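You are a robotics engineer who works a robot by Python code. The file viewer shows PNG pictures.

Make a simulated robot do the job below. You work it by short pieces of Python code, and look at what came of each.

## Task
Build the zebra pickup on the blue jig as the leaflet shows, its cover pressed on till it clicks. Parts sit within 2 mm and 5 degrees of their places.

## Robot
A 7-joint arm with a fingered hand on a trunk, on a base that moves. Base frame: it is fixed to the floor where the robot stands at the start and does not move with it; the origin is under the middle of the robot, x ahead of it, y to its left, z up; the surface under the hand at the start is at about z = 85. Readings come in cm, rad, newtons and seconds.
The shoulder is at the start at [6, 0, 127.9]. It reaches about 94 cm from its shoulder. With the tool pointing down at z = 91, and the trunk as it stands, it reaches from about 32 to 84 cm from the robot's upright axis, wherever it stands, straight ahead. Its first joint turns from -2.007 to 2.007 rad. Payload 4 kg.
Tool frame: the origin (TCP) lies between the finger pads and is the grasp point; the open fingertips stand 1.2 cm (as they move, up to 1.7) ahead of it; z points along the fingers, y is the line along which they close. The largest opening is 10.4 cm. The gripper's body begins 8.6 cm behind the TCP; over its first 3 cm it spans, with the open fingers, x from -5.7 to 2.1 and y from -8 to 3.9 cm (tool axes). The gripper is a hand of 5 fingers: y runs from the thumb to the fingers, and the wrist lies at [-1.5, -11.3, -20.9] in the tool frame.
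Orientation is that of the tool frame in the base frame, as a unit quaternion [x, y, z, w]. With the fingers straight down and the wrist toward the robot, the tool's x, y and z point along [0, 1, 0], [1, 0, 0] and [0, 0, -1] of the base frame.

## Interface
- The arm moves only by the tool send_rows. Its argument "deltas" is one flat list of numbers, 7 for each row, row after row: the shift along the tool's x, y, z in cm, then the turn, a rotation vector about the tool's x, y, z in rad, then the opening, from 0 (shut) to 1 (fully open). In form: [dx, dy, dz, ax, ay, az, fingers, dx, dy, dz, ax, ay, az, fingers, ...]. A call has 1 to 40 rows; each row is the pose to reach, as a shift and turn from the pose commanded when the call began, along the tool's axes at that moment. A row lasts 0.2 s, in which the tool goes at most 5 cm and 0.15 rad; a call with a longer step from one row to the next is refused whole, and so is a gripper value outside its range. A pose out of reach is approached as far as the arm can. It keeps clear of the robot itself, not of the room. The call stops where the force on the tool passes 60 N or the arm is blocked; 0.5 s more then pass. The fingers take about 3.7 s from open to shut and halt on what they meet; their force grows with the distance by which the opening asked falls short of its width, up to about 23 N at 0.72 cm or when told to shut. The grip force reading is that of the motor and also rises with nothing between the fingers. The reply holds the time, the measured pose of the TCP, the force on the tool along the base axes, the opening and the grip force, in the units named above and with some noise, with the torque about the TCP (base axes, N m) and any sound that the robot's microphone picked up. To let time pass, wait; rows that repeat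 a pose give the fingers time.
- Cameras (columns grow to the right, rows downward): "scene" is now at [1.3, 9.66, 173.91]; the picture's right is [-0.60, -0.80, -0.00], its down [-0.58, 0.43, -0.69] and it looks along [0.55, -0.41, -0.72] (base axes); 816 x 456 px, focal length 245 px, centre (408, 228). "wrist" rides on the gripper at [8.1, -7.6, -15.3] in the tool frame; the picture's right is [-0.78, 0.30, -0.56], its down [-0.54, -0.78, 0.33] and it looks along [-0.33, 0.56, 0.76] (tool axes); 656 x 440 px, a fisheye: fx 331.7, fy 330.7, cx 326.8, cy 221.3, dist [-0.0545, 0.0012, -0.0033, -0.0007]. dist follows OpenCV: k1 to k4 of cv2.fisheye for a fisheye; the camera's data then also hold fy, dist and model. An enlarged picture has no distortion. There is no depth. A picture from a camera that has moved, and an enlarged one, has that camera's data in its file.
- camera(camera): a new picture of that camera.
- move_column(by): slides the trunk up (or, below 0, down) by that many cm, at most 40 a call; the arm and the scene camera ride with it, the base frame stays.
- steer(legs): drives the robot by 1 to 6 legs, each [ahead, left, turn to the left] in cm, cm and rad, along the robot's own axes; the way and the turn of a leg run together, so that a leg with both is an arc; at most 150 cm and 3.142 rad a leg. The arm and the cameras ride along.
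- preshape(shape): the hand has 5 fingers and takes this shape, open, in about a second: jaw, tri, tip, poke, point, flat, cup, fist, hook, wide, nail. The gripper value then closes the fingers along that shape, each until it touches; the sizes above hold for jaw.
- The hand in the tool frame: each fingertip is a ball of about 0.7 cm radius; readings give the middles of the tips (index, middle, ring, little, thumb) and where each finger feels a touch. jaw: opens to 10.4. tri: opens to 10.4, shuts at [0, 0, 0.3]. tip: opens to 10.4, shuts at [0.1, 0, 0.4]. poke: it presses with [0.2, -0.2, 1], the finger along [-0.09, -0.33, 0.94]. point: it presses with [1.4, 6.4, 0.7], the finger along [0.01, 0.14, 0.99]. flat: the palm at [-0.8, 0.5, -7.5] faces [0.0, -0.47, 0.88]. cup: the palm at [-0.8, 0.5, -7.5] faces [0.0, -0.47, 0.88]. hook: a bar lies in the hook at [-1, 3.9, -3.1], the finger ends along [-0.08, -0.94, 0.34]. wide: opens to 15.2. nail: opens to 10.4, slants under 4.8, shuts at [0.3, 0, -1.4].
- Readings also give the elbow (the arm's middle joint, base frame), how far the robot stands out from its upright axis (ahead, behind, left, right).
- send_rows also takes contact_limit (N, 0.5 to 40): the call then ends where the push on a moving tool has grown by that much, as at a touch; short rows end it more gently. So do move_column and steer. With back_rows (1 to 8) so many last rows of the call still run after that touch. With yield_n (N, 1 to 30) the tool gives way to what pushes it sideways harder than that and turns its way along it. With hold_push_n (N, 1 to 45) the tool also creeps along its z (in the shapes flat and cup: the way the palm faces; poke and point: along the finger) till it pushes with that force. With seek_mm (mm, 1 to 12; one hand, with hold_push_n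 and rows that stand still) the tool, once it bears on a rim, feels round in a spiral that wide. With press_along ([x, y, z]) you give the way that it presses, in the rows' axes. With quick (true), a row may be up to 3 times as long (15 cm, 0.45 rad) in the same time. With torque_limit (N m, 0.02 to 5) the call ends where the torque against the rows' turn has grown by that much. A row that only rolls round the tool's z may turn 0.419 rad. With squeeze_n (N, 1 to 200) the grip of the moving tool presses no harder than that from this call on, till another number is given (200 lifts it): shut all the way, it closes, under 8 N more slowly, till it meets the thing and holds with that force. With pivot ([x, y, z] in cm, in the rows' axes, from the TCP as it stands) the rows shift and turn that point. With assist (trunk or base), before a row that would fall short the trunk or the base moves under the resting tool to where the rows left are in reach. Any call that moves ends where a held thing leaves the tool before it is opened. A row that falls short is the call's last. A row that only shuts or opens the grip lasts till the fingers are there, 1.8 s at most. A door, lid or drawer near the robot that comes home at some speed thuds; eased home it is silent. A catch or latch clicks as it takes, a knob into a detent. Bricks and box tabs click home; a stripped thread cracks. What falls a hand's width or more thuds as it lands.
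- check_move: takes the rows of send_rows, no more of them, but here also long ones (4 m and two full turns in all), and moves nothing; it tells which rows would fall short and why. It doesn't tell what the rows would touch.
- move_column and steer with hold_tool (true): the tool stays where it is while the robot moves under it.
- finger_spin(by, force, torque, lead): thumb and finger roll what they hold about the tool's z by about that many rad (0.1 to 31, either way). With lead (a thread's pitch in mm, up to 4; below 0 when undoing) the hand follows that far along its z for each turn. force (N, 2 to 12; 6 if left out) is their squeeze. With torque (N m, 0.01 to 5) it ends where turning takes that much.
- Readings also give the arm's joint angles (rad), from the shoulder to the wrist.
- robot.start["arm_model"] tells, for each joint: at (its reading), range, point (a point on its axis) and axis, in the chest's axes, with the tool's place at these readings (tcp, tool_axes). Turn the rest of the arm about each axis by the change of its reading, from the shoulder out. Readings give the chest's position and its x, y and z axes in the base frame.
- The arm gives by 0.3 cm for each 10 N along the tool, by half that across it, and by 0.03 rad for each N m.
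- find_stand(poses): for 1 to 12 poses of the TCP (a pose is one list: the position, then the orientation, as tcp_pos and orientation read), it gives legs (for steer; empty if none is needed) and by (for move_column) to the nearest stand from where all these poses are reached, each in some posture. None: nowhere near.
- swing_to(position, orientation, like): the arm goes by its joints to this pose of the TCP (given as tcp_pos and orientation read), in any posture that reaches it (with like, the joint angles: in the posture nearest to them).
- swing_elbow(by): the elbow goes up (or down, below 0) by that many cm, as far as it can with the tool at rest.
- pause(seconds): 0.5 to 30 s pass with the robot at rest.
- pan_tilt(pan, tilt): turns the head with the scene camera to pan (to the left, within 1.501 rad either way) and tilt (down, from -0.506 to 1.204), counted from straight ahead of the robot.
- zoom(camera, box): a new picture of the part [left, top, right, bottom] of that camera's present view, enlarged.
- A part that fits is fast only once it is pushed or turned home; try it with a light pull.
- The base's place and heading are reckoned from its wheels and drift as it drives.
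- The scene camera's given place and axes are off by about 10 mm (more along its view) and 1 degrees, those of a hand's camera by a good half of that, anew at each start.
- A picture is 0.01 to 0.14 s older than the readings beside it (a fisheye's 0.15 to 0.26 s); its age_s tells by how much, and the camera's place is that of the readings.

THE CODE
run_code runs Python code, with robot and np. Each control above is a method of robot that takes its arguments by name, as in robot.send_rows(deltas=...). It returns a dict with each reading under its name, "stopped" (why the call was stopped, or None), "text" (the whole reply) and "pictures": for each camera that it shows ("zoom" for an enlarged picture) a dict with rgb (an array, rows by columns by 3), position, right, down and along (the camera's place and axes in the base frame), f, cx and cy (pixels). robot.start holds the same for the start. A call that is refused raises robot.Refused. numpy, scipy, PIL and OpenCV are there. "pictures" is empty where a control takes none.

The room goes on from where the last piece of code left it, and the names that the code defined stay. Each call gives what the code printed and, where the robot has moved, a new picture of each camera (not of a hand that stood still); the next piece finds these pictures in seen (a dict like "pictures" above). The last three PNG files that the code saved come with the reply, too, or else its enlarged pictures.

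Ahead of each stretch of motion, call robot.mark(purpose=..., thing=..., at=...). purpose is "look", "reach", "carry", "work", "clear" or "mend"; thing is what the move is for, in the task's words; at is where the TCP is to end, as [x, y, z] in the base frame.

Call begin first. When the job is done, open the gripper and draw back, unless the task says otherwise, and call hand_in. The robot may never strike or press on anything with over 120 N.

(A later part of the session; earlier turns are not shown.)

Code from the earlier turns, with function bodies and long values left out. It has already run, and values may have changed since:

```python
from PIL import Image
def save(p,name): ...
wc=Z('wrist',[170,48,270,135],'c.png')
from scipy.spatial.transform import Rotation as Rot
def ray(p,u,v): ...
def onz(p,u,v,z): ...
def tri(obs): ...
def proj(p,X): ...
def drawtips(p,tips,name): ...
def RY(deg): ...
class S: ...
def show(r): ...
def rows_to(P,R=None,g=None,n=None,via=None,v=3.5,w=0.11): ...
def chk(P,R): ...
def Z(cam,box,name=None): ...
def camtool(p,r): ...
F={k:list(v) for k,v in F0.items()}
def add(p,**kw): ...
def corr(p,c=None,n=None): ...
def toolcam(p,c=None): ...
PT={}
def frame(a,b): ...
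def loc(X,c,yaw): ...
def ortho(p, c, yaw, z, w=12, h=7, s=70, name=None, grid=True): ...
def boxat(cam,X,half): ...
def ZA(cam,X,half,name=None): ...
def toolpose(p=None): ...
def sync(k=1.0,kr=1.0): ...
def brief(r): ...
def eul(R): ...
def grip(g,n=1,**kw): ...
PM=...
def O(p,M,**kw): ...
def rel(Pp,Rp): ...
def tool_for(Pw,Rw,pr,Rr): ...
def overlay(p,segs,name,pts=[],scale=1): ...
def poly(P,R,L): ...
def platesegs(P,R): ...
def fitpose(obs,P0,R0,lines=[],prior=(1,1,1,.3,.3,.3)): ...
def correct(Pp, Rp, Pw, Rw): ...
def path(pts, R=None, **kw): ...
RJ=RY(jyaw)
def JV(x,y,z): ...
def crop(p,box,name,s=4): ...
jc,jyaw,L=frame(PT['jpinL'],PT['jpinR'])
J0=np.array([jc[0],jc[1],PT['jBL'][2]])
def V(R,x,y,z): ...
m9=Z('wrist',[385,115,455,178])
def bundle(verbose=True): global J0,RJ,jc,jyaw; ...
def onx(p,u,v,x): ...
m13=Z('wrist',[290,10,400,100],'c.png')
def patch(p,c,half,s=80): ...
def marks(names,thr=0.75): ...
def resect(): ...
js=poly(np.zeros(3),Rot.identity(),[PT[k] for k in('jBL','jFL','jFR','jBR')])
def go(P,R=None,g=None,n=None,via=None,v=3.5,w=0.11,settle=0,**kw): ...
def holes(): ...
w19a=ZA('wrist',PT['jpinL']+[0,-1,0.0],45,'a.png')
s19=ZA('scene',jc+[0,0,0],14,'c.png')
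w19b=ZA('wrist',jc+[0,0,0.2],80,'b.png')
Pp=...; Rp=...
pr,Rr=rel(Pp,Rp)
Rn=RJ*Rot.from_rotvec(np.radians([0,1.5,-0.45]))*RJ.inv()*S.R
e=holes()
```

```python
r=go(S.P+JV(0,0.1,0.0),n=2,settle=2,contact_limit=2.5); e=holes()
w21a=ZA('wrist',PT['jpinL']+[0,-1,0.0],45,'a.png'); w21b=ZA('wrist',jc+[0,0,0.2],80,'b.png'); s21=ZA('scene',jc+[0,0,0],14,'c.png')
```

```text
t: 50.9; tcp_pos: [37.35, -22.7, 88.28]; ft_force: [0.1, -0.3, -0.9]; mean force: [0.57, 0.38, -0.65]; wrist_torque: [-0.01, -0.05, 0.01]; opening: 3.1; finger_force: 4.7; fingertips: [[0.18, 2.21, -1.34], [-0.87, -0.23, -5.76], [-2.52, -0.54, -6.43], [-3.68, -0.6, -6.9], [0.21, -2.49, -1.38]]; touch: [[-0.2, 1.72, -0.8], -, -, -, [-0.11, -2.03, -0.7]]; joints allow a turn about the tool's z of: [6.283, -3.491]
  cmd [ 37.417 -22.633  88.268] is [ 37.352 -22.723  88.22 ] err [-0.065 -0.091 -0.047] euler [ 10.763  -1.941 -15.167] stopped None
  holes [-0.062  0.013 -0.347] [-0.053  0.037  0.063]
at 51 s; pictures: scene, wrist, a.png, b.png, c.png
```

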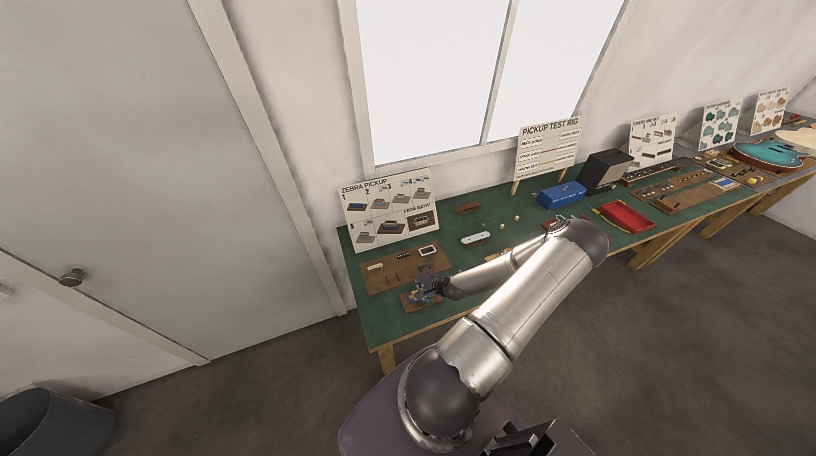

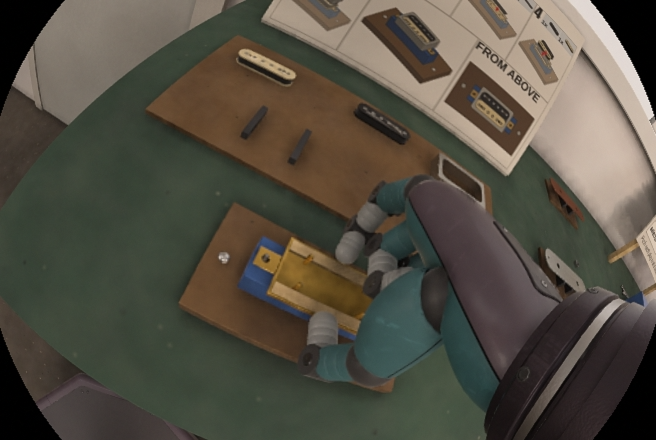

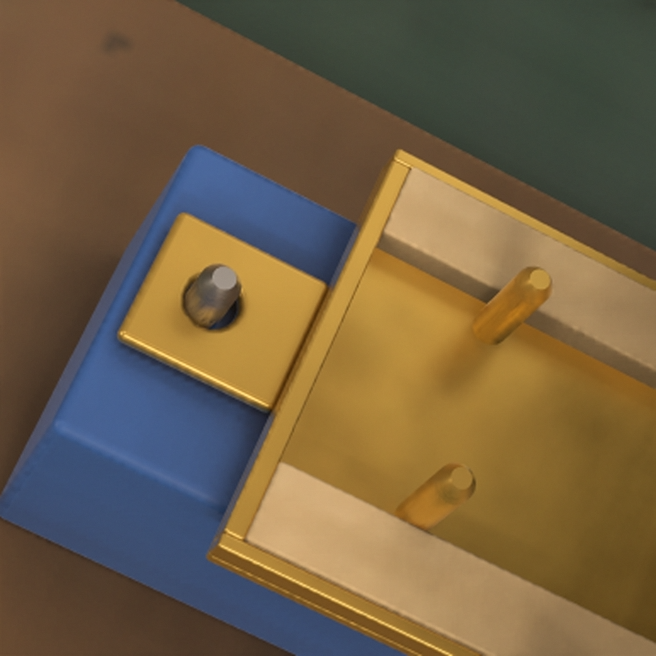

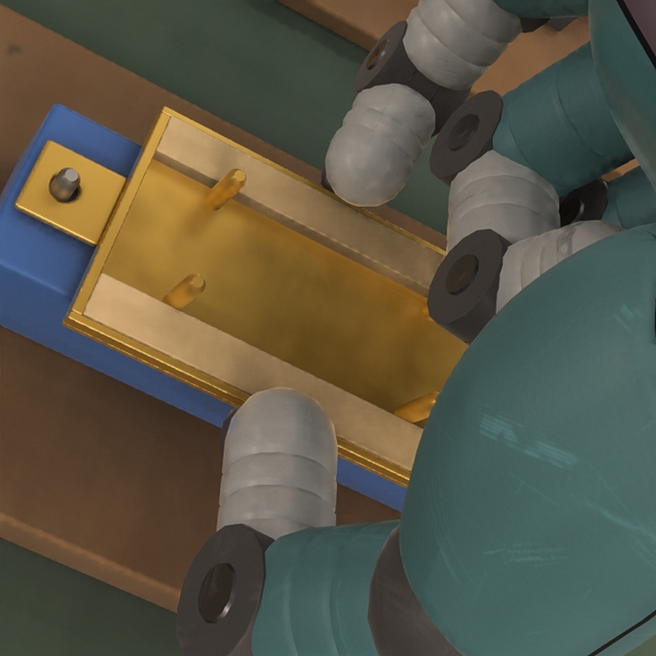

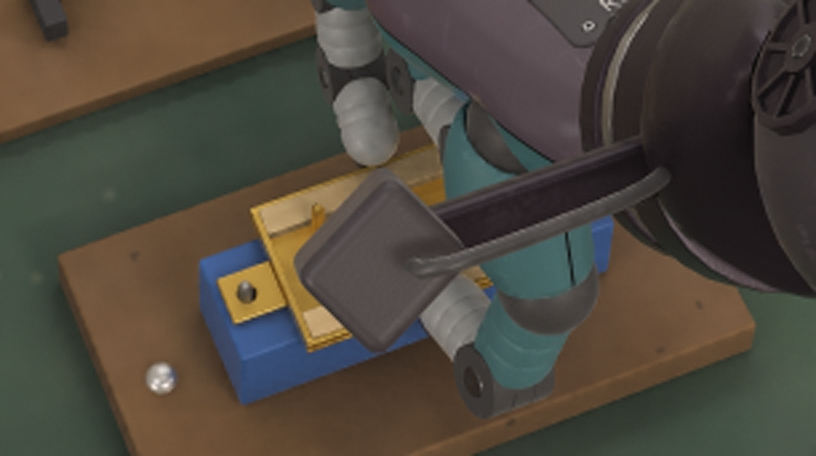

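```python
r=go(S.P+JV(0.0,0.02,-0.65),n=6,settle=1,contact_limit=2); e=holes()
w22a=ZA('wrist',PT['jpinL']+[0,-1,-0.3],45,'a.png'); w22b=ZA('wrist',jc+[0,0,-0.2],80,'b.png'); s22=ZA('scene',jc+[0,0,0],14,'c.png')
```

```text
t: 52.2; tcp_pos: [37.32, -22.6, 88.07]; ft_force: [1.0, 0.4, 0.7]; wrist_torque: [0.02, 0.01, 0.02]; opening: 3.18; finger_force: 4.7; fingertips: [[0.18, 2.21, -1.34], [-0.87, -0.23, -5.76], [-2.52, -0.54, -6.43], [-3.68, -0.6, -6.9], [0.21, -2.49, -1.38]]; touch: [[-0.26, 1.8, -0.83], -, -, -, [-0.15, -1.94, -0.68]]; joints allow a turn about the tool's z of: [6.283, -3.491]; stopped in row 4: the force on the tool changed by as much as was asked; the commanded pose now lies on the row's line, as far along as the tool got
  cmd [ 37.437 -22.638  87.618] is [ 37.427 -22.614  88.104] err [-0.009  0.024  0.487] euler [ 10.794  -1.917 -15.174] stopped stopped in row 4: the force on the tool changed by as much as was asked; the commanded pose now lies on the row's line, as far along as the tool got
  holes [ 0.064  0.056 -0.461] [ 0.072  0.08  -0.055]
at 52 s; pictures: scene, wrist, a.png, b.png, c.png
```

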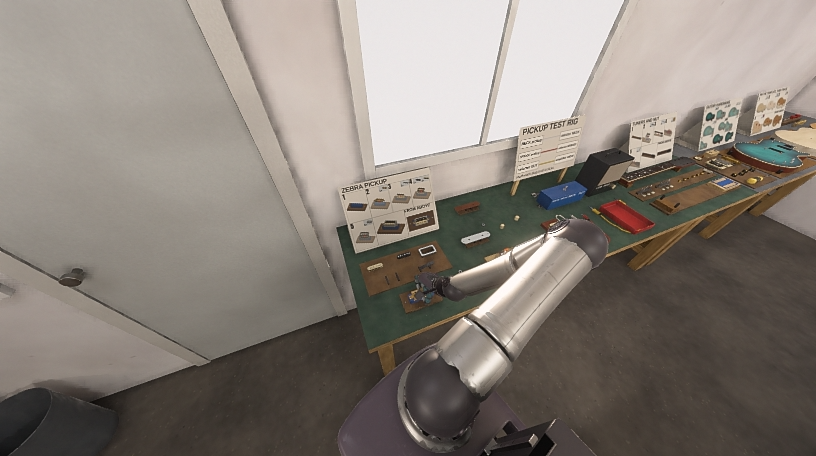

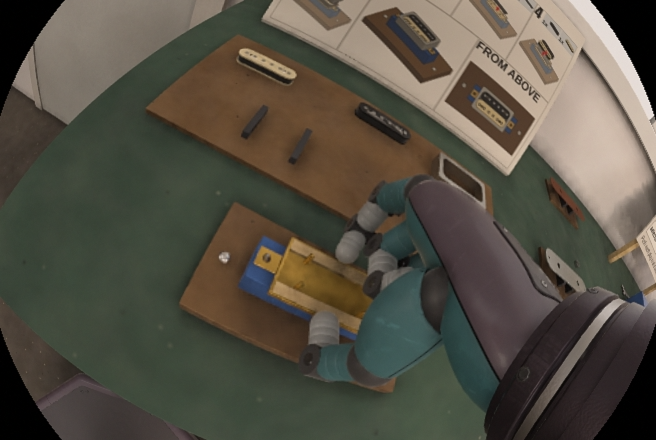

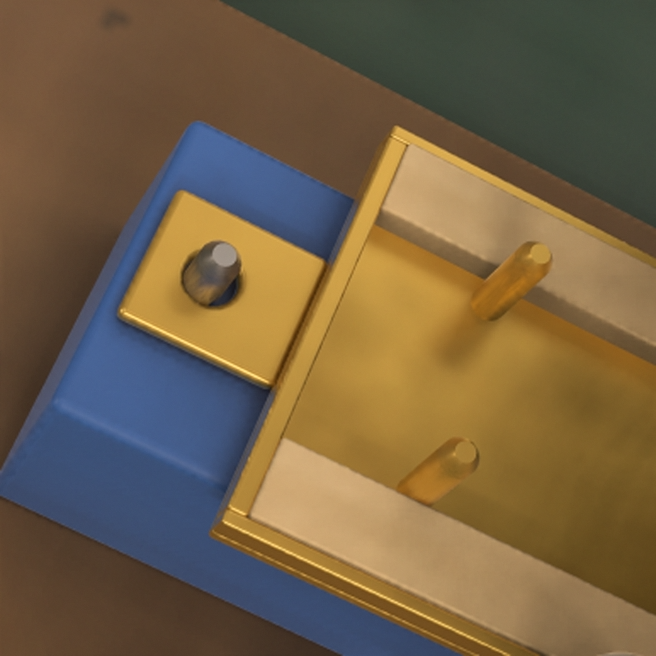

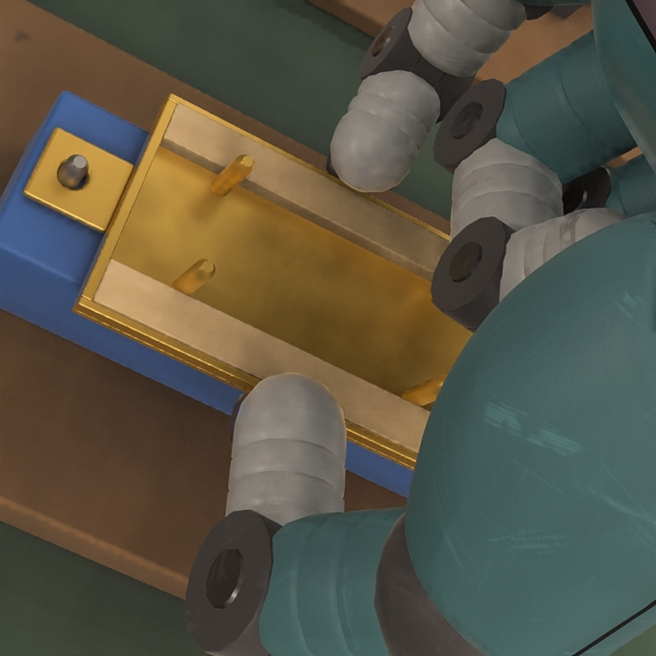

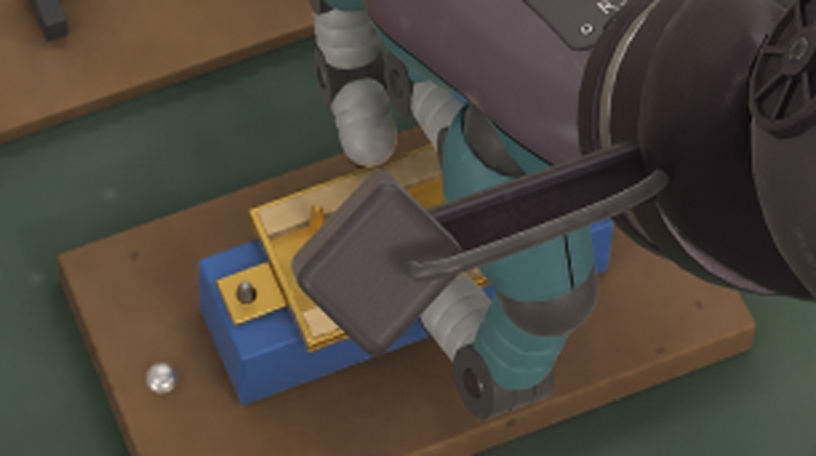

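```python
marks(['crL','bkL','bkR','spot1','bs1','screwL','ts1']); add(w22a,jBL=(196,120),jpinL=(224,255)); resect()
w22c=ZA('wrist',jc+JV(-1.2,-1.2,0.3),38,'c.png')
im=ortho(w22a,J0+JV(3.2,0,0),jyaw,88.7,w=5,h=5,s=200,name='a.png')
print(proj(corr(w22a),PT['jpinL']),proj(corr(w22a),PT['jpinL']-[0,0,.74]))
crop(w22a,(100,170,340,410),'b.png',4)
```

```text
crL 0.91 [0.226 0.1  ] | bkL 0.92 [0.159 0.085] | bkR 0.87 [0.136 0.095] | spot1 0.99 [0.217 0.091] | bs1 0.97 [0.134 0.092] | screwL 0.99 [0.145 0.088] | ts1 0.98 [0.154 0.098] | 
cam offset [-0.118 -0.039 -0.004] [-0.158  0.083 -0.   ] {'jpinL': (-0.3, 0.1), 'jBL': (-0.4, 0.9), 'crL': (0.5, 0.3), 'bkL': (0.0, 0.0), 'bkR': (0.1, -0.2), 'screwL': (-0.1, -0.7), 'spot1': (-0.4, 0.2), 'ts1': (0.2, 0.8), 'bs1': (0.6, -1.7)}
[223.661 255.102] [197.601 289.973]
at 52 s; pictures: c.png, a.png, b.png
```

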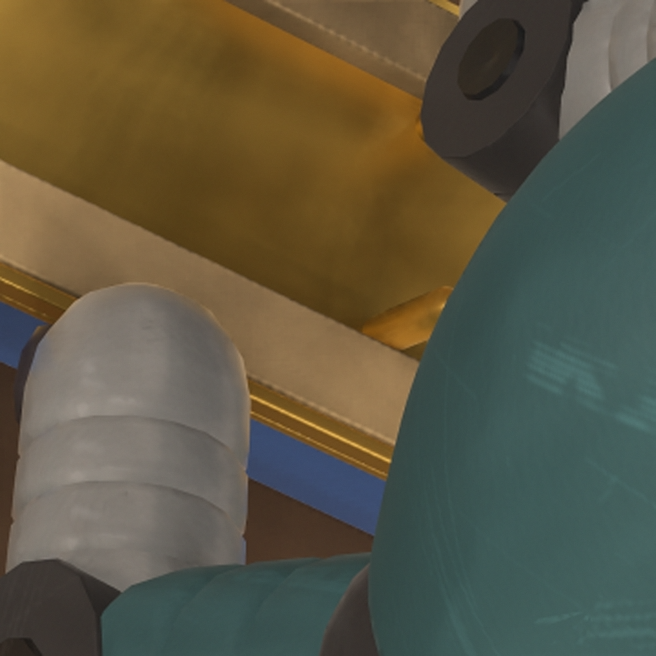

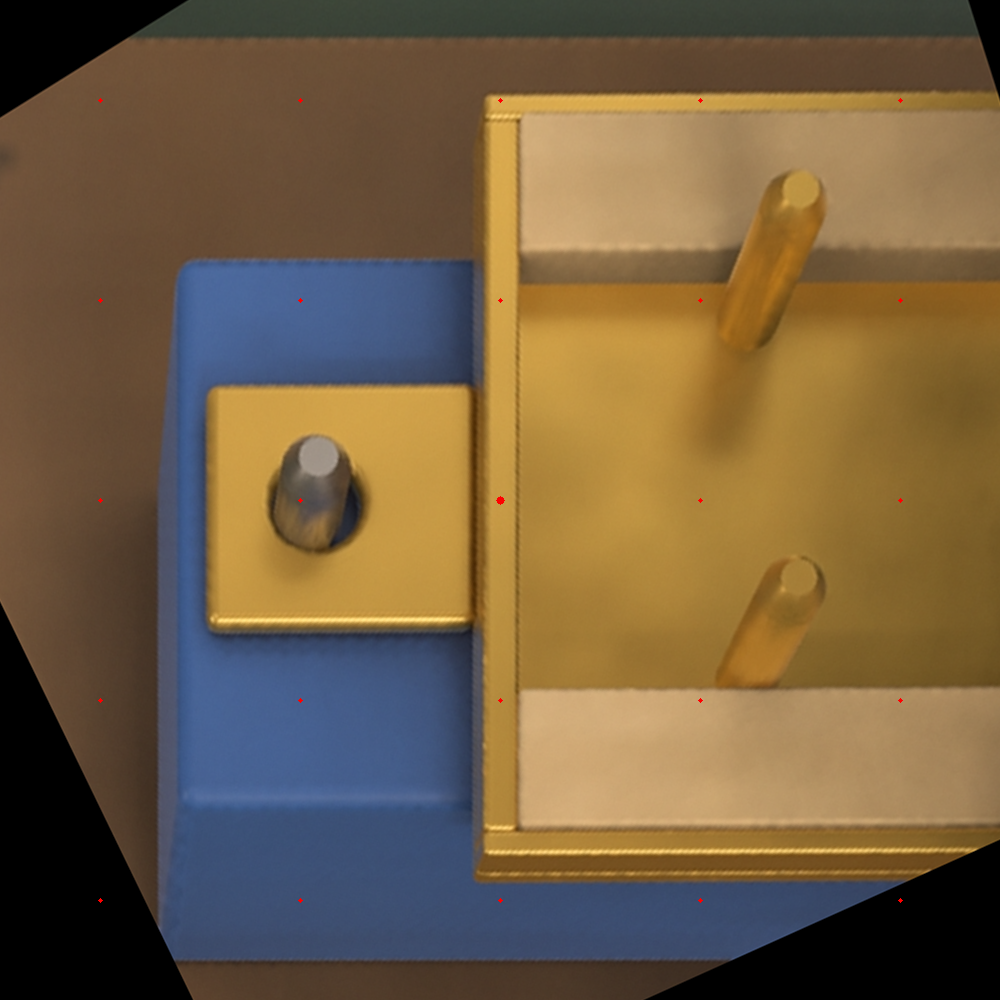

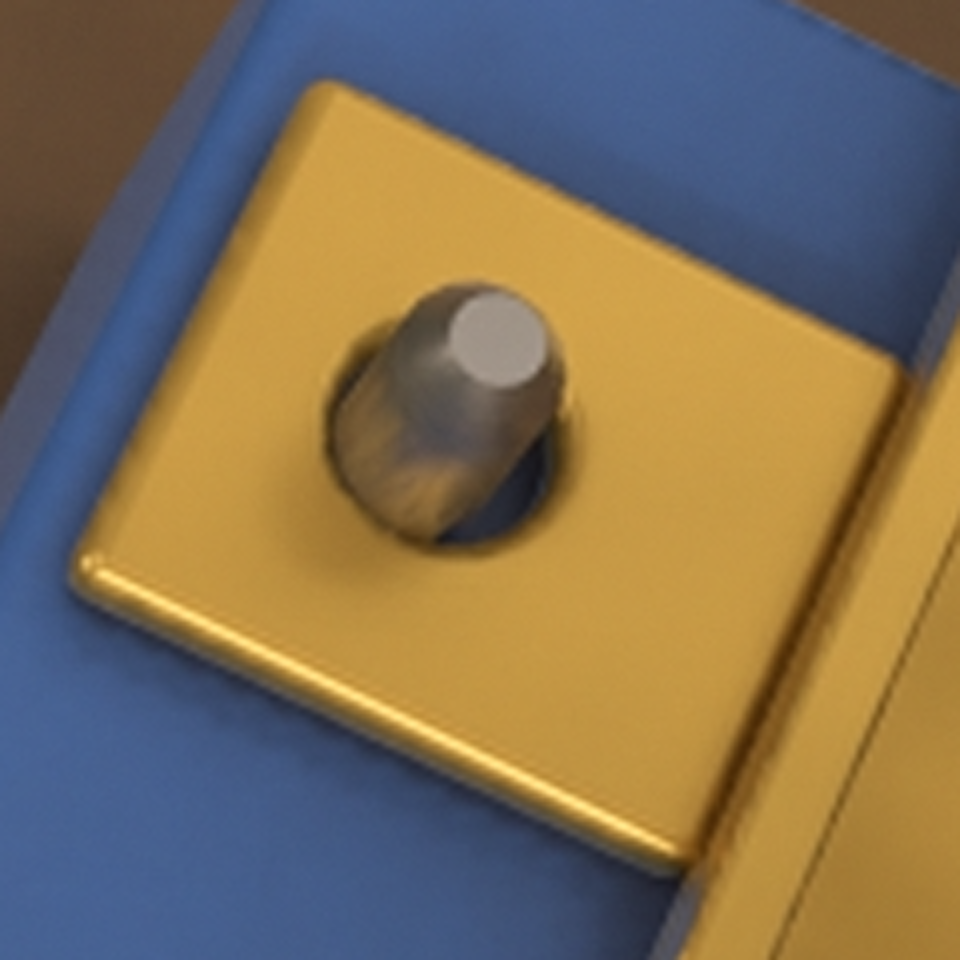

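```python
ims=[ortho(p,J0+JV(1.2,0,0),jyaw,z,w=8,h=5,s=120) for p,z in ((w19b,88.7),(w22b,88.7))]
Image.fromarray(np.vstack(ims)).save('a.png')
ims=[ortho(p,J0+JV(0,0,0),jyaw,z,w=11,h=6,s=80) for p,z in ((s19,88.55),(s22,88.55))]
Image.fromarray(np.vstack(ims)).save('b.png')
print(loc(corr(w22b)['position'],J0,jyaw),loc(corr(s22)['position'],J0,jyaw))
```

```text
[ 5.643 -8.159 16.705] [ 21.478 -42.347  84.299]
at 52 s; pictures: a.png, b.png
```

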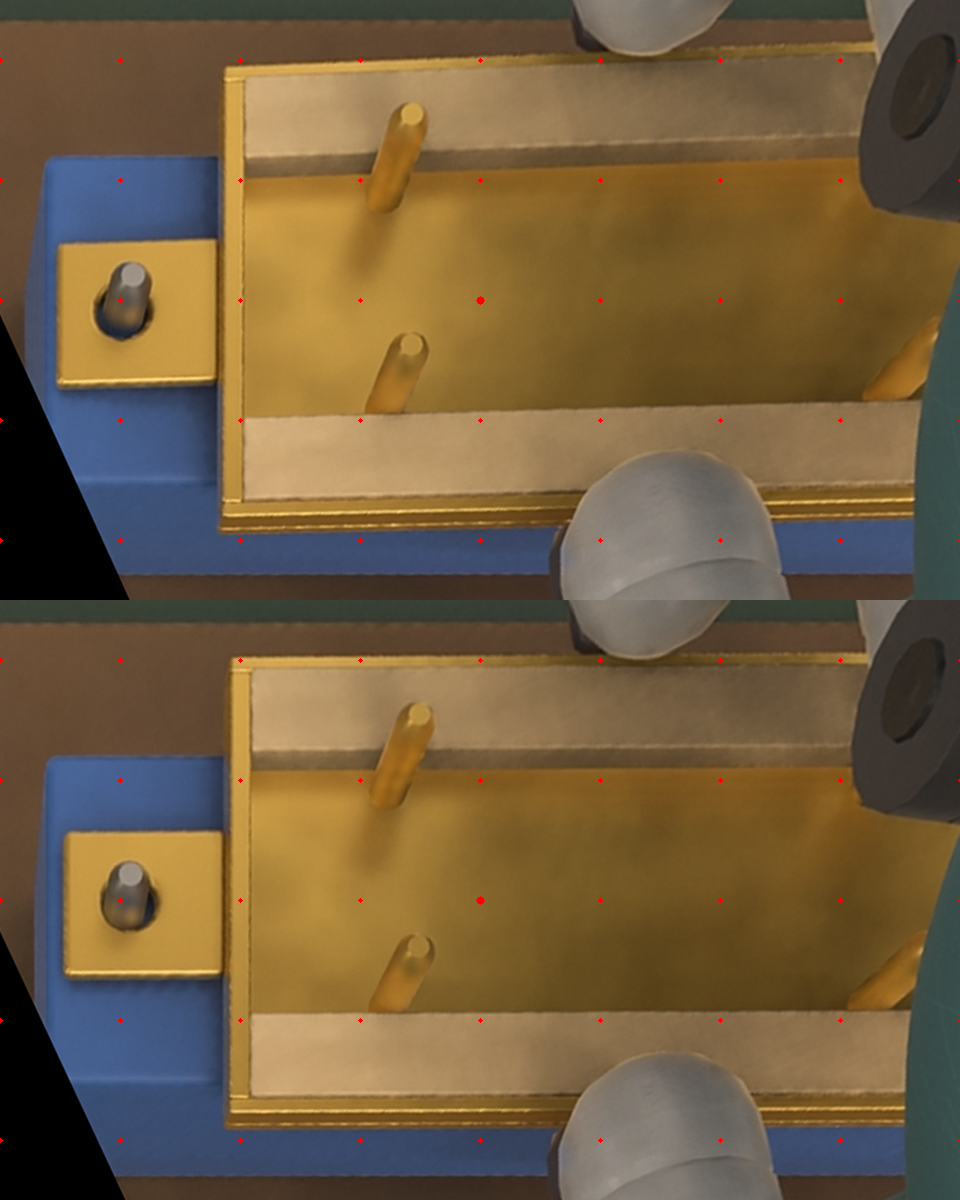

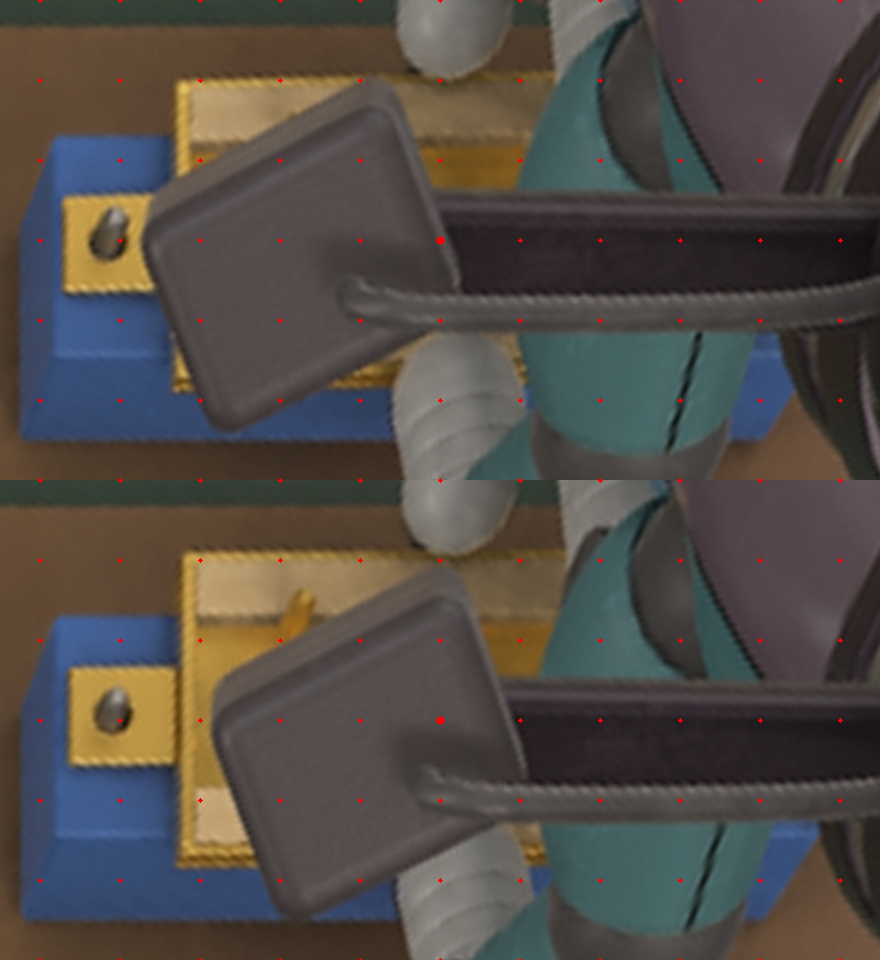

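```python
for k in ('mBL','mFL','mBR','mFR'): print(k,PT[k])
mc=sum(PT[k] for k in ('mBL','mFL','mBR','mFR'))/4
ax=(PT['mBL']+PT['mFL']-PT['mBR']-PT['mFR'])/2; print(mc,np.linalg.norm(ax),np.linalg.norm(PT['mBR']-PT['mFR']))
myaw=np.degrees(np.arctan2(-ax[0],ax[1])); mt=np.degrees(np.arcsin(ax[2]/np.linalg.norm(ax))); print(myaw,mt)
def RYT(yaw,tilt,roll=0): return RY(yaw)*Rot.from_rotvec(np.radians([roll,tilt,0]))
Rm=RYT(myaw,mt); mmid=mc+Rm.apply([0,0,0.16])
Rg=RYT(myaw,-6); Gm=mmid-Rg.apply([-0.15,-0.05,-0.9]); print(Gm,eul(Rg),chk(Gm,Rg))
robot.mark(purpose='clear',thing='base plate',at=[float(S.P[0]),float(S.P[1]),92.0])
r=grip(0.45,n=1)
robot.mark(purpose='reach',thing='magnet',at=[float(x) for x in Gm])
S.P=np.array([37.43,-22.63,88.08])
A=Gm+[0,0,1.6]
rows,P,R,g=rows_to(A,Rg,0.45,n=14,via=[S.P+[0,0,7],A+[0,0,5]])
rows=np.array(rows).reshape(-1,7); rows[:,6]=np.interp(np.arange(14),[0,4,9],[0.45,0.45,0.25]); rows=np.vstack([rows,rows[-1],rows[-1]])
r=robot.send_rows(deltas=[float(x) for x in rows.ravel()]); S.P,S.R,S.g=P,R,0.25; brief(r); print(toolpose()[0]-S.P,eul(toolpose()[1]))
w23=ZA('wrist',mc,65,'a.png'); s23=ZA('scene',jc,14,'b.png')
```

```text
mBL [ 48.362 -31.483  85.886]
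mFL [ 47.195 -31.155  85.841]
mBR [ 46.832 -37.281  87.193]
mFR [ 45.563 -36.902  87.217]
[ 46.988 -34.205  86.534] 6.133525204356785 1.3248208395983716
-15.319456045937372 -12.628509493910673
[ 47.042 -34.199  85.467] [ -6.      0.    -15.319] every row is in reach
fingertips at the last pose, as now bent (base frame): [[49.3, -34.4, 86.9], [46.7, -34.4, 91.4], [46.1, -35.8, 92.2], [45.7, -36.9, 92.8], [44.8, -33.2, 86.9]]
t: 53.6; tcp_pos: [37.33, -22.59, 88.09]; ft_force: [0.0, -0.7, -0.1]; mean force: [-0.06, -0.1, -0.01]; wrist_torque: [0.0, 0.02, -0.02]; opening: 4.75; finger_force: 0.1; fingertips: [[0.13, 2.99, -1.41], [-0.89, -0.37, -4.73], [-2.49, -0.75, -5.73], [-3.53, -0.84, -6.3], [0.12, -3.18, -1.43]]; joints allow a turn about the tool's z of: [6.283, -3.491]
  is [ 37.433 -22.6    88.125] [ 10.798  -1.927 -15.149]
t: 57.8; tcp_pos: [47.19, -34.35, 87.2]; ft_force: [-0.8, -0.4, 0.7]; mean force: [0.13, 0.07, 0.27]; wrist_torque: [0.02, 0.03, 0.04]; opening: 2.68; finger_force: 0.0; fingertips: [[0.22, 2.03, -1.45], [-0.89, -0.37, -4.73], [-2.51, -0.69, -5.49], [-3.63, -0.79, -6.16], [0.24, -2.18, -1.51]]; joints allow a turn about the tool's z of: [6.283, -2.967]
[ 0.081 -0.165  0.031] [ -5.908   0.112 -15.304]
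at 58 s; pictures: scene, wrist, a.png, b.png
```

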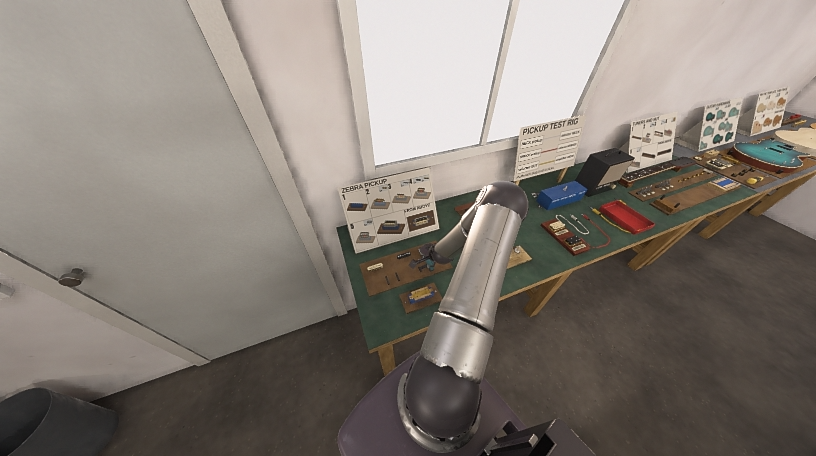

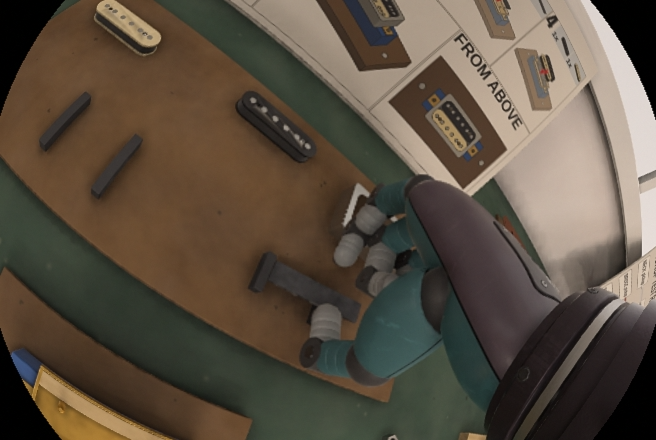

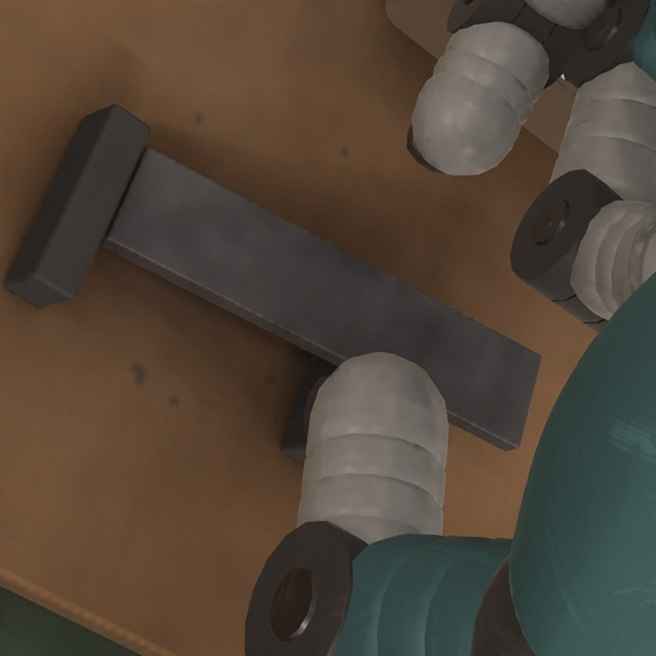

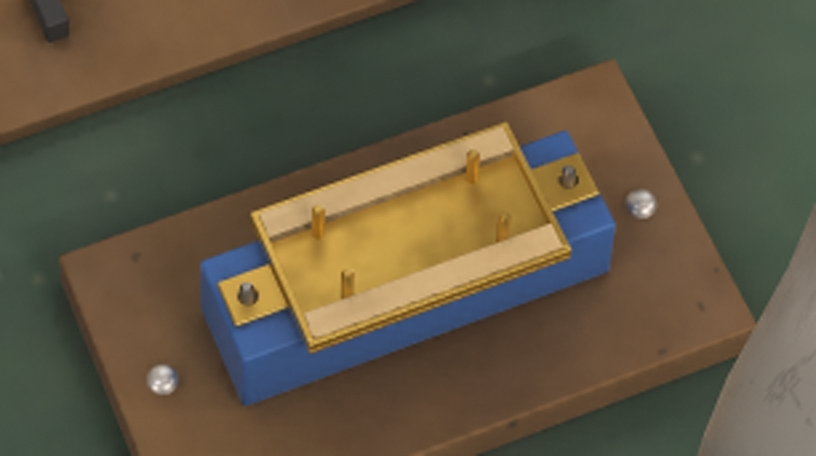

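```python
marks(['crL','bkL','bkR','spot1','spot2','spot4'])
add(w23,mBL=(148,148),mFL=(107,237),mBR=(541,354),mFR=(519,445))
F['mBL']=[o for o in F['mBL'] if o[0] is not m13]; F['mFL']=[o for o in F['mFL'] if o[0] is not m13]
add(s23,screwL=(162,380),screwR=(641,204),jpinL=(248,287),jpinR=(570,171))
bundle(False)
MM={'BL':(3.05,.65,-.16),'FL':(3.05,-.65,-.16),'BR':(-3.05,.65,-.16),'FR':(-3.05,-.65,-.16)}
for k in ('mBL','mFL','mBR','mFR'): print(k,PT[k])
mc=sum(PT[k] for k in ('mBL','mFL','mBR','mFR'))/4
ax=(PT['mBL']+PT['mFL']-PT['mBR']-PT['mFR'])/2; print(mc,np.linalg.norm(ax),np.linalg.norm(PT['mBR']-PT['mFR']),np.linalg.norm(PT['mBL']-PT['mFL']))
myaw=np.degrees(np.arctan2(-ax[0],ax[1])); mt=np.degrees(np.arcsin(ax[2]/np.linalg.norm(ax))); print(myaw,mt)
Rm=RYT(myaw,mt)
print('bottom corner',Rm.inv().apply(tri([(corr(m13),440,535),(corr(m9),497,493),(corr(wc),337,565),(corr(w23),510,451)])[0]-mc))
print('rest',loc(tri([(corr(m13),302,533),(corr(m9),339,468),(corr(wc),238,524)])[0],mc,myaw),loc(tri([(corr(m13),328,543),(corr(m9),367,485),(corr(wc),251,539)])[0],mc,myaw))
mmid=mc+Rm.apply([0,0,0.16]); print(rel(mmid,Rm)[0],np.degrees(rel(mmid,Rm)[1].as_rotvec()))
```

```text
crL out
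bkL 0.99 [ 0.053 -0.067] | bkR 0.98 [ 0.058 -0.081] | spot1 0.99 [ 0.059 -0.026] | spot2 0.98 [ 0.068 -0.081] | spot4 0.97 [ 0.037 -0.098] | 
cost 77.64529149264462 wrist [-0.128 -0.529 -0.635] [0.414 0.646 0.231] scene [-0.147  0.179  1.39 ] [0.757 0.136 0.475]
  res jFL wrist 15 [-0.746  3.867]
  res jFL wrist 26 [ 0.884 -4.133]
('wrist', 29) [-0.099 -0.056 -0.044] [-0.076  0.027  0.028]
('wrist', 31) [-0.007  0.077 -0.028] [-0.002  0.003 -0.036]
jig [ 37.191 -22.779  89.119] -15.52578359171995 88.37879733876386 table 84.92250346458317 tray 85.53931471219488 board 86.13022402917944
mBL [ 48.425 -31.454  85.859]
mFL [ 47.197 -31.117  85.833]
mBR [ 46.864 -37.265  87.197]
mFR [ 45.6   -36.895  87.219]
[ 47.022 -34.183  86.527] 6.158154131987296 1.3178518660207208 1.2734925690762418
-15.242687548905195 -12.778422362377
bottom corner [-3.101 -0.654  0.29 ]
rest [-0.56  -1.754 -0.228] [-1.068 -1.753 -0.176]
[ 0.187 -0.144  0.712] [-0.12  -6.87  -0.042]
at 58 s; pictures: 321_zoom.png, 322_zoom.png, 323_zoom.png
```

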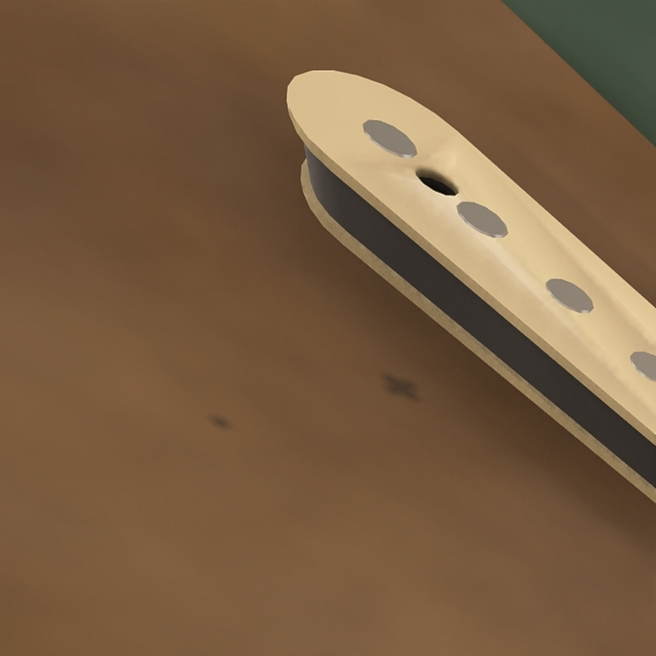

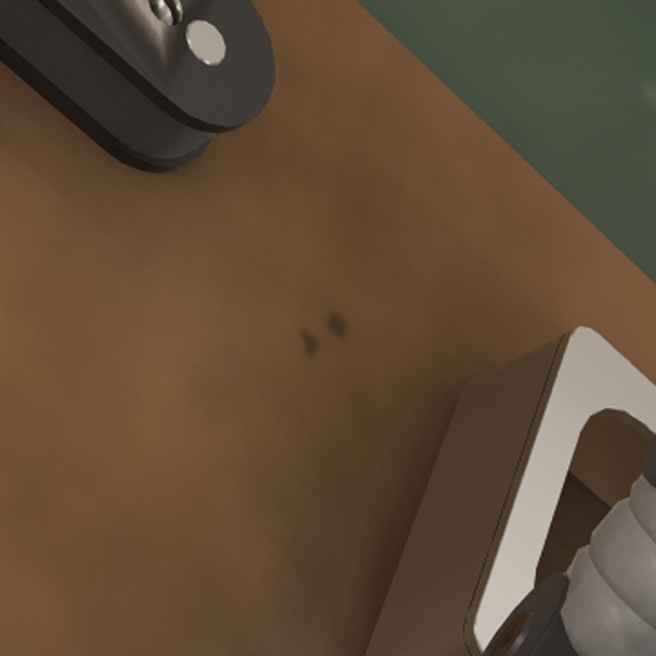

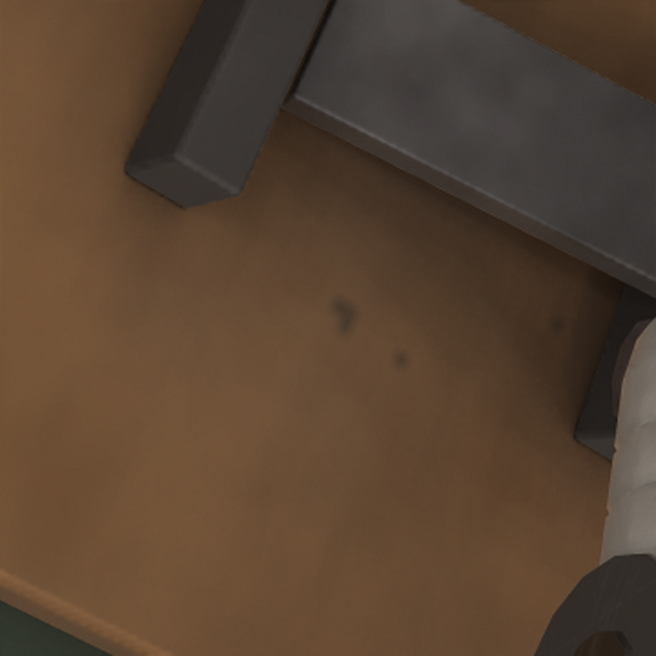

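```python
Rg=RYT(myaw,-6); Gm=mmid-Rg.apply([-0.2,-0.07,-0.88])-np.array([0,0.04,-0.02])
r=go(Gm-np.array([0.03,-0.06,0.03]),Rg,g=0.21,n=5,settle=1,contact_limit=2.5)
print(rel(mmid,Rm)[0])
w24=ZA('wrist',mc,65,'a.png')
```

```text
t: 59.1; tcp_pos: [47.12, -34.06, 85.45]; ft_force: [0.0, 0.6, -0.1]; wrist_torque: [0.0, -0.03, -0.02]; opening: 2.25; finger_force: 0.1; fingertips: [[0.3, 1.93, -1.34], [-0.89, -0.37, -4.73], [-2.51, -0.69, -5.49], [-3.63, -0.84, -6.17], [0.28, -1.73, -1.52]]; joints allow a turn about the tool's z of: [6.283, -2.967]
  cmd [ 47.078 -34.112  85.465] is [ 47.123 -34.063  85.59 ] err [0.045 0.049 0.125] euler [ -5.84    0.088 -15.358] stopped None
[-0.256 -0.067 -0.759]
at 59 s; pictures: scene, wrist, a.png
```

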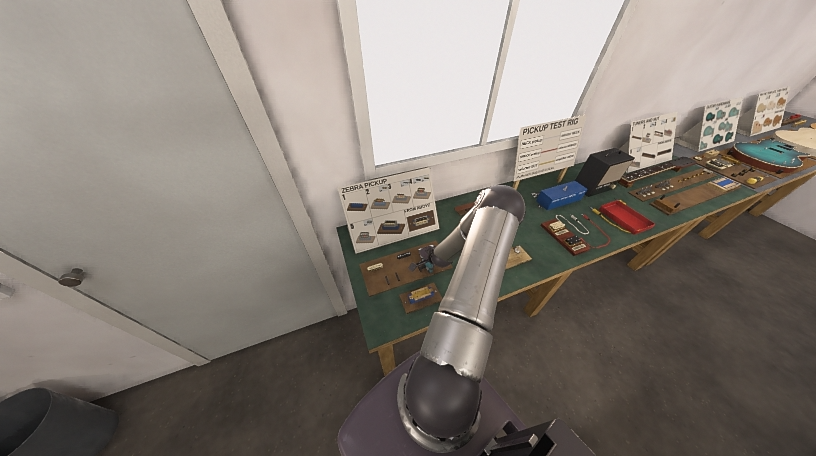

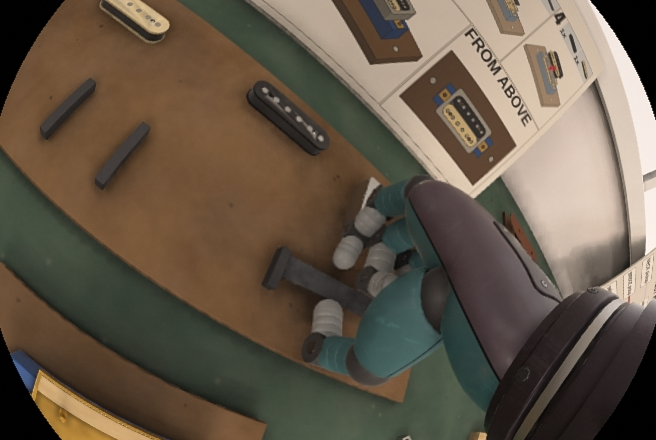

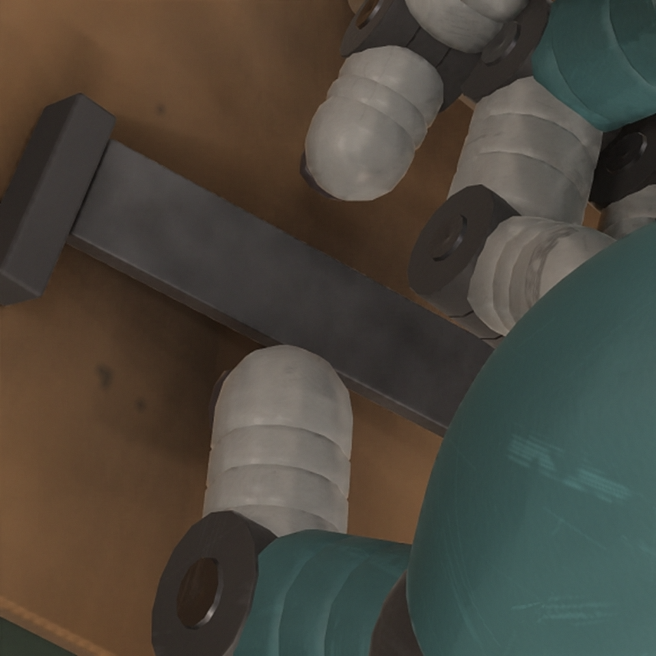

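```python
P=S.P+V(RY(myaw),-0.05,-0.03,-0.12)
r=path([(P,0.21),(P,0.21),(P,0.0),(P,0.0),(P,0.0)],squeeze_n=5)
print(rel(mmid,Rm)[0])
w25=ZA('wrist',mc,65,'a.png')
```

```text
t: 61.3; tcp_pos: [47.0, -34.11, 85.48]; ft_force: [0.4, -0.2, 2.0]; mean force: [0.13, 0.08, 0.63]; wrist_torque: [0.0, -0.04, 0.0]; opening: 0.82; finger_force: 5.3; fingertips: [[0.4, 0.99, -1.27], [-0.81, -0.35, -5.49], [-2.47, -0.69, -6.39], [-3.58, -0.83, -6.85], [0.31, -1.4, -1.5]]; touch: [[0.03, 0.49, -0.88], -, -, -, [0.26, -0.74, -0.93]]; joints allow a turn about the tool's z of: [6.283, -2.967]
  cmd [ 47.036 -34.153  85.345] is [ 47.076 -34.151  85.494] err [0.04  0.002 0.149] euler [ -5.901   0.137 -15.309] stopped None
[-0.17  -0.046 -0.864]
at 61 s; pictures: scene, wrist, a.png
```

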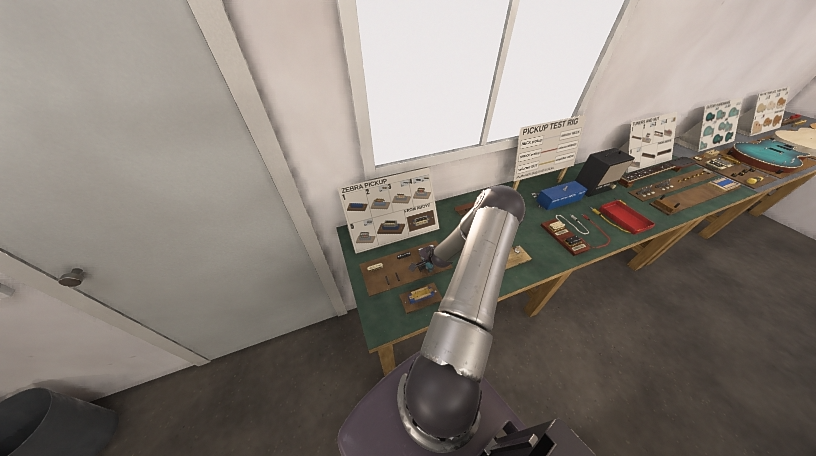

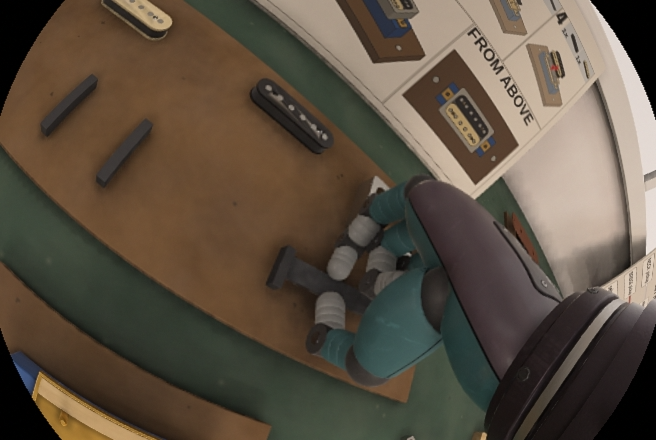

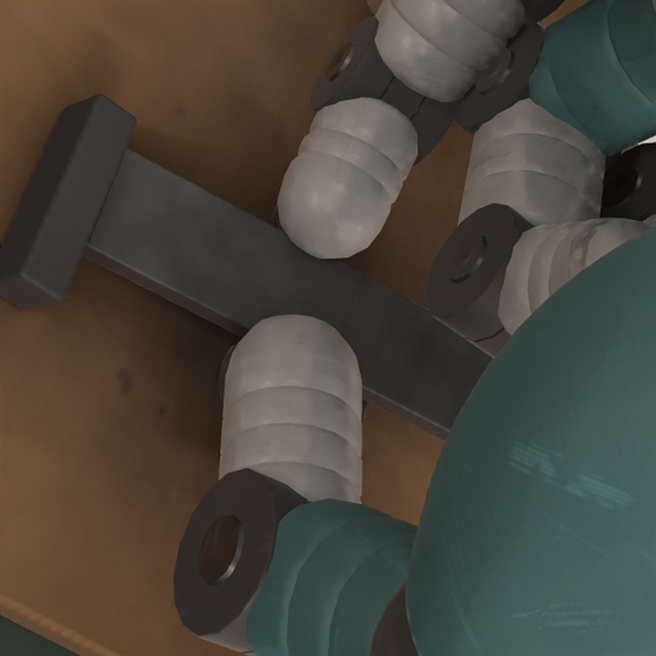

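```python
PB,RB=fitpose(O(s23,PM,rBL=(251,213),rBR=(507,122),eBL=(218,281),eFL=(236,325),eBR=(578,152),eFR=(600,193),bFL=(310,353),bFR=(571,255)),J0+[0,0,0.14],RJ,prior=(1,1,.01,.001,.001,1))
print(loc(PB,J0,jyaw))
MM={'BL':(3.08,.645,-.15),'FL':(3.08,-.645,-.15),'BR':(-3.08,.645,-.15),'FR':(-3.08,-.645,-.15),'bFL':(3.08,-.645,.15),'bFR':(-3.08,-.645,.15),'bBL':(3.08,.645,.15),'bBR':(-3.08,.645,.15)}
pr=np.array([-0.17,-0.12,-0.86]); Rr=Rot.from_rotvec(np.radians([0,-6.9,0]))
Pt,Rt=tool_for([PB[0],PB[1],90.5],RJ,pr,Rr); print(Pt,eul(Rt))
robot.mark(purpose='carry',thing='magnet',at=[float(Pt[0]),float(Pt[1]),88.2])
r=go(Pt,Rt,via=[S.P+V(RJ,-0.8,0,3),S.P+V(RJ,0,0,7),Pt+[0,0,3]],n=16,settle=2)
w26=ZA('wrist',PB+JV(1,0,1.2),70,'a.png'); s26=ZA('scene',jc,14,'b.png')
```

```text
pose [ 37.269 -22.877  88.519] euler [ -0.005   0.001 -15.556] rel(x,y,z deg) [ 0.001 -0.005  0.031] sd [0.016 0.016 0.01 ] [0.057 0.057 0.206] 
 res [ 1.1 -0.2 -0.3  0.2  0.7  0.3  1.2 -1.3 -0.9 -0.3 -1.5  0.   0.1 -0.2 -0.5  2.2]
[-0.074  0.101  0.141]
[ 37.457 -22.647  89.667] [  6.9     0.    -15.526]
t: 65.0; tcp_pos: [37.44, -22.59, 89.75]; ft_force: [0.1, 0.0, 0.1]; mean force: [-0.21, -0.05, -0.17]; wrist_torque: [0.02, -0.02, 0.0]; opening: 0.77; finger_force: 5.7; fingertips: [[0.3, 1.03, -1.29], [-0.82, -0.33, -5.7], [-2.53, -0.49, -6.39], [-3.64, -0.64, -6.94], [0.33, -1.39, -1.48]]; touch: [[0.11, 0.62, -0.89], -, -, -, [0.13, -0.8, -0.92]]; joints allow a turn about the tool's z of: [6.283, -3.491]
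  cmd [ 37.457 -22.647  89.667] is [ 37.317 -22.528  89.704] err [-0.14   0.119  0.037] euler [  6.797   0.131 -15.42 ] stopped None
at 65 s; pictures: scene, wrist, a.png, b.png
```

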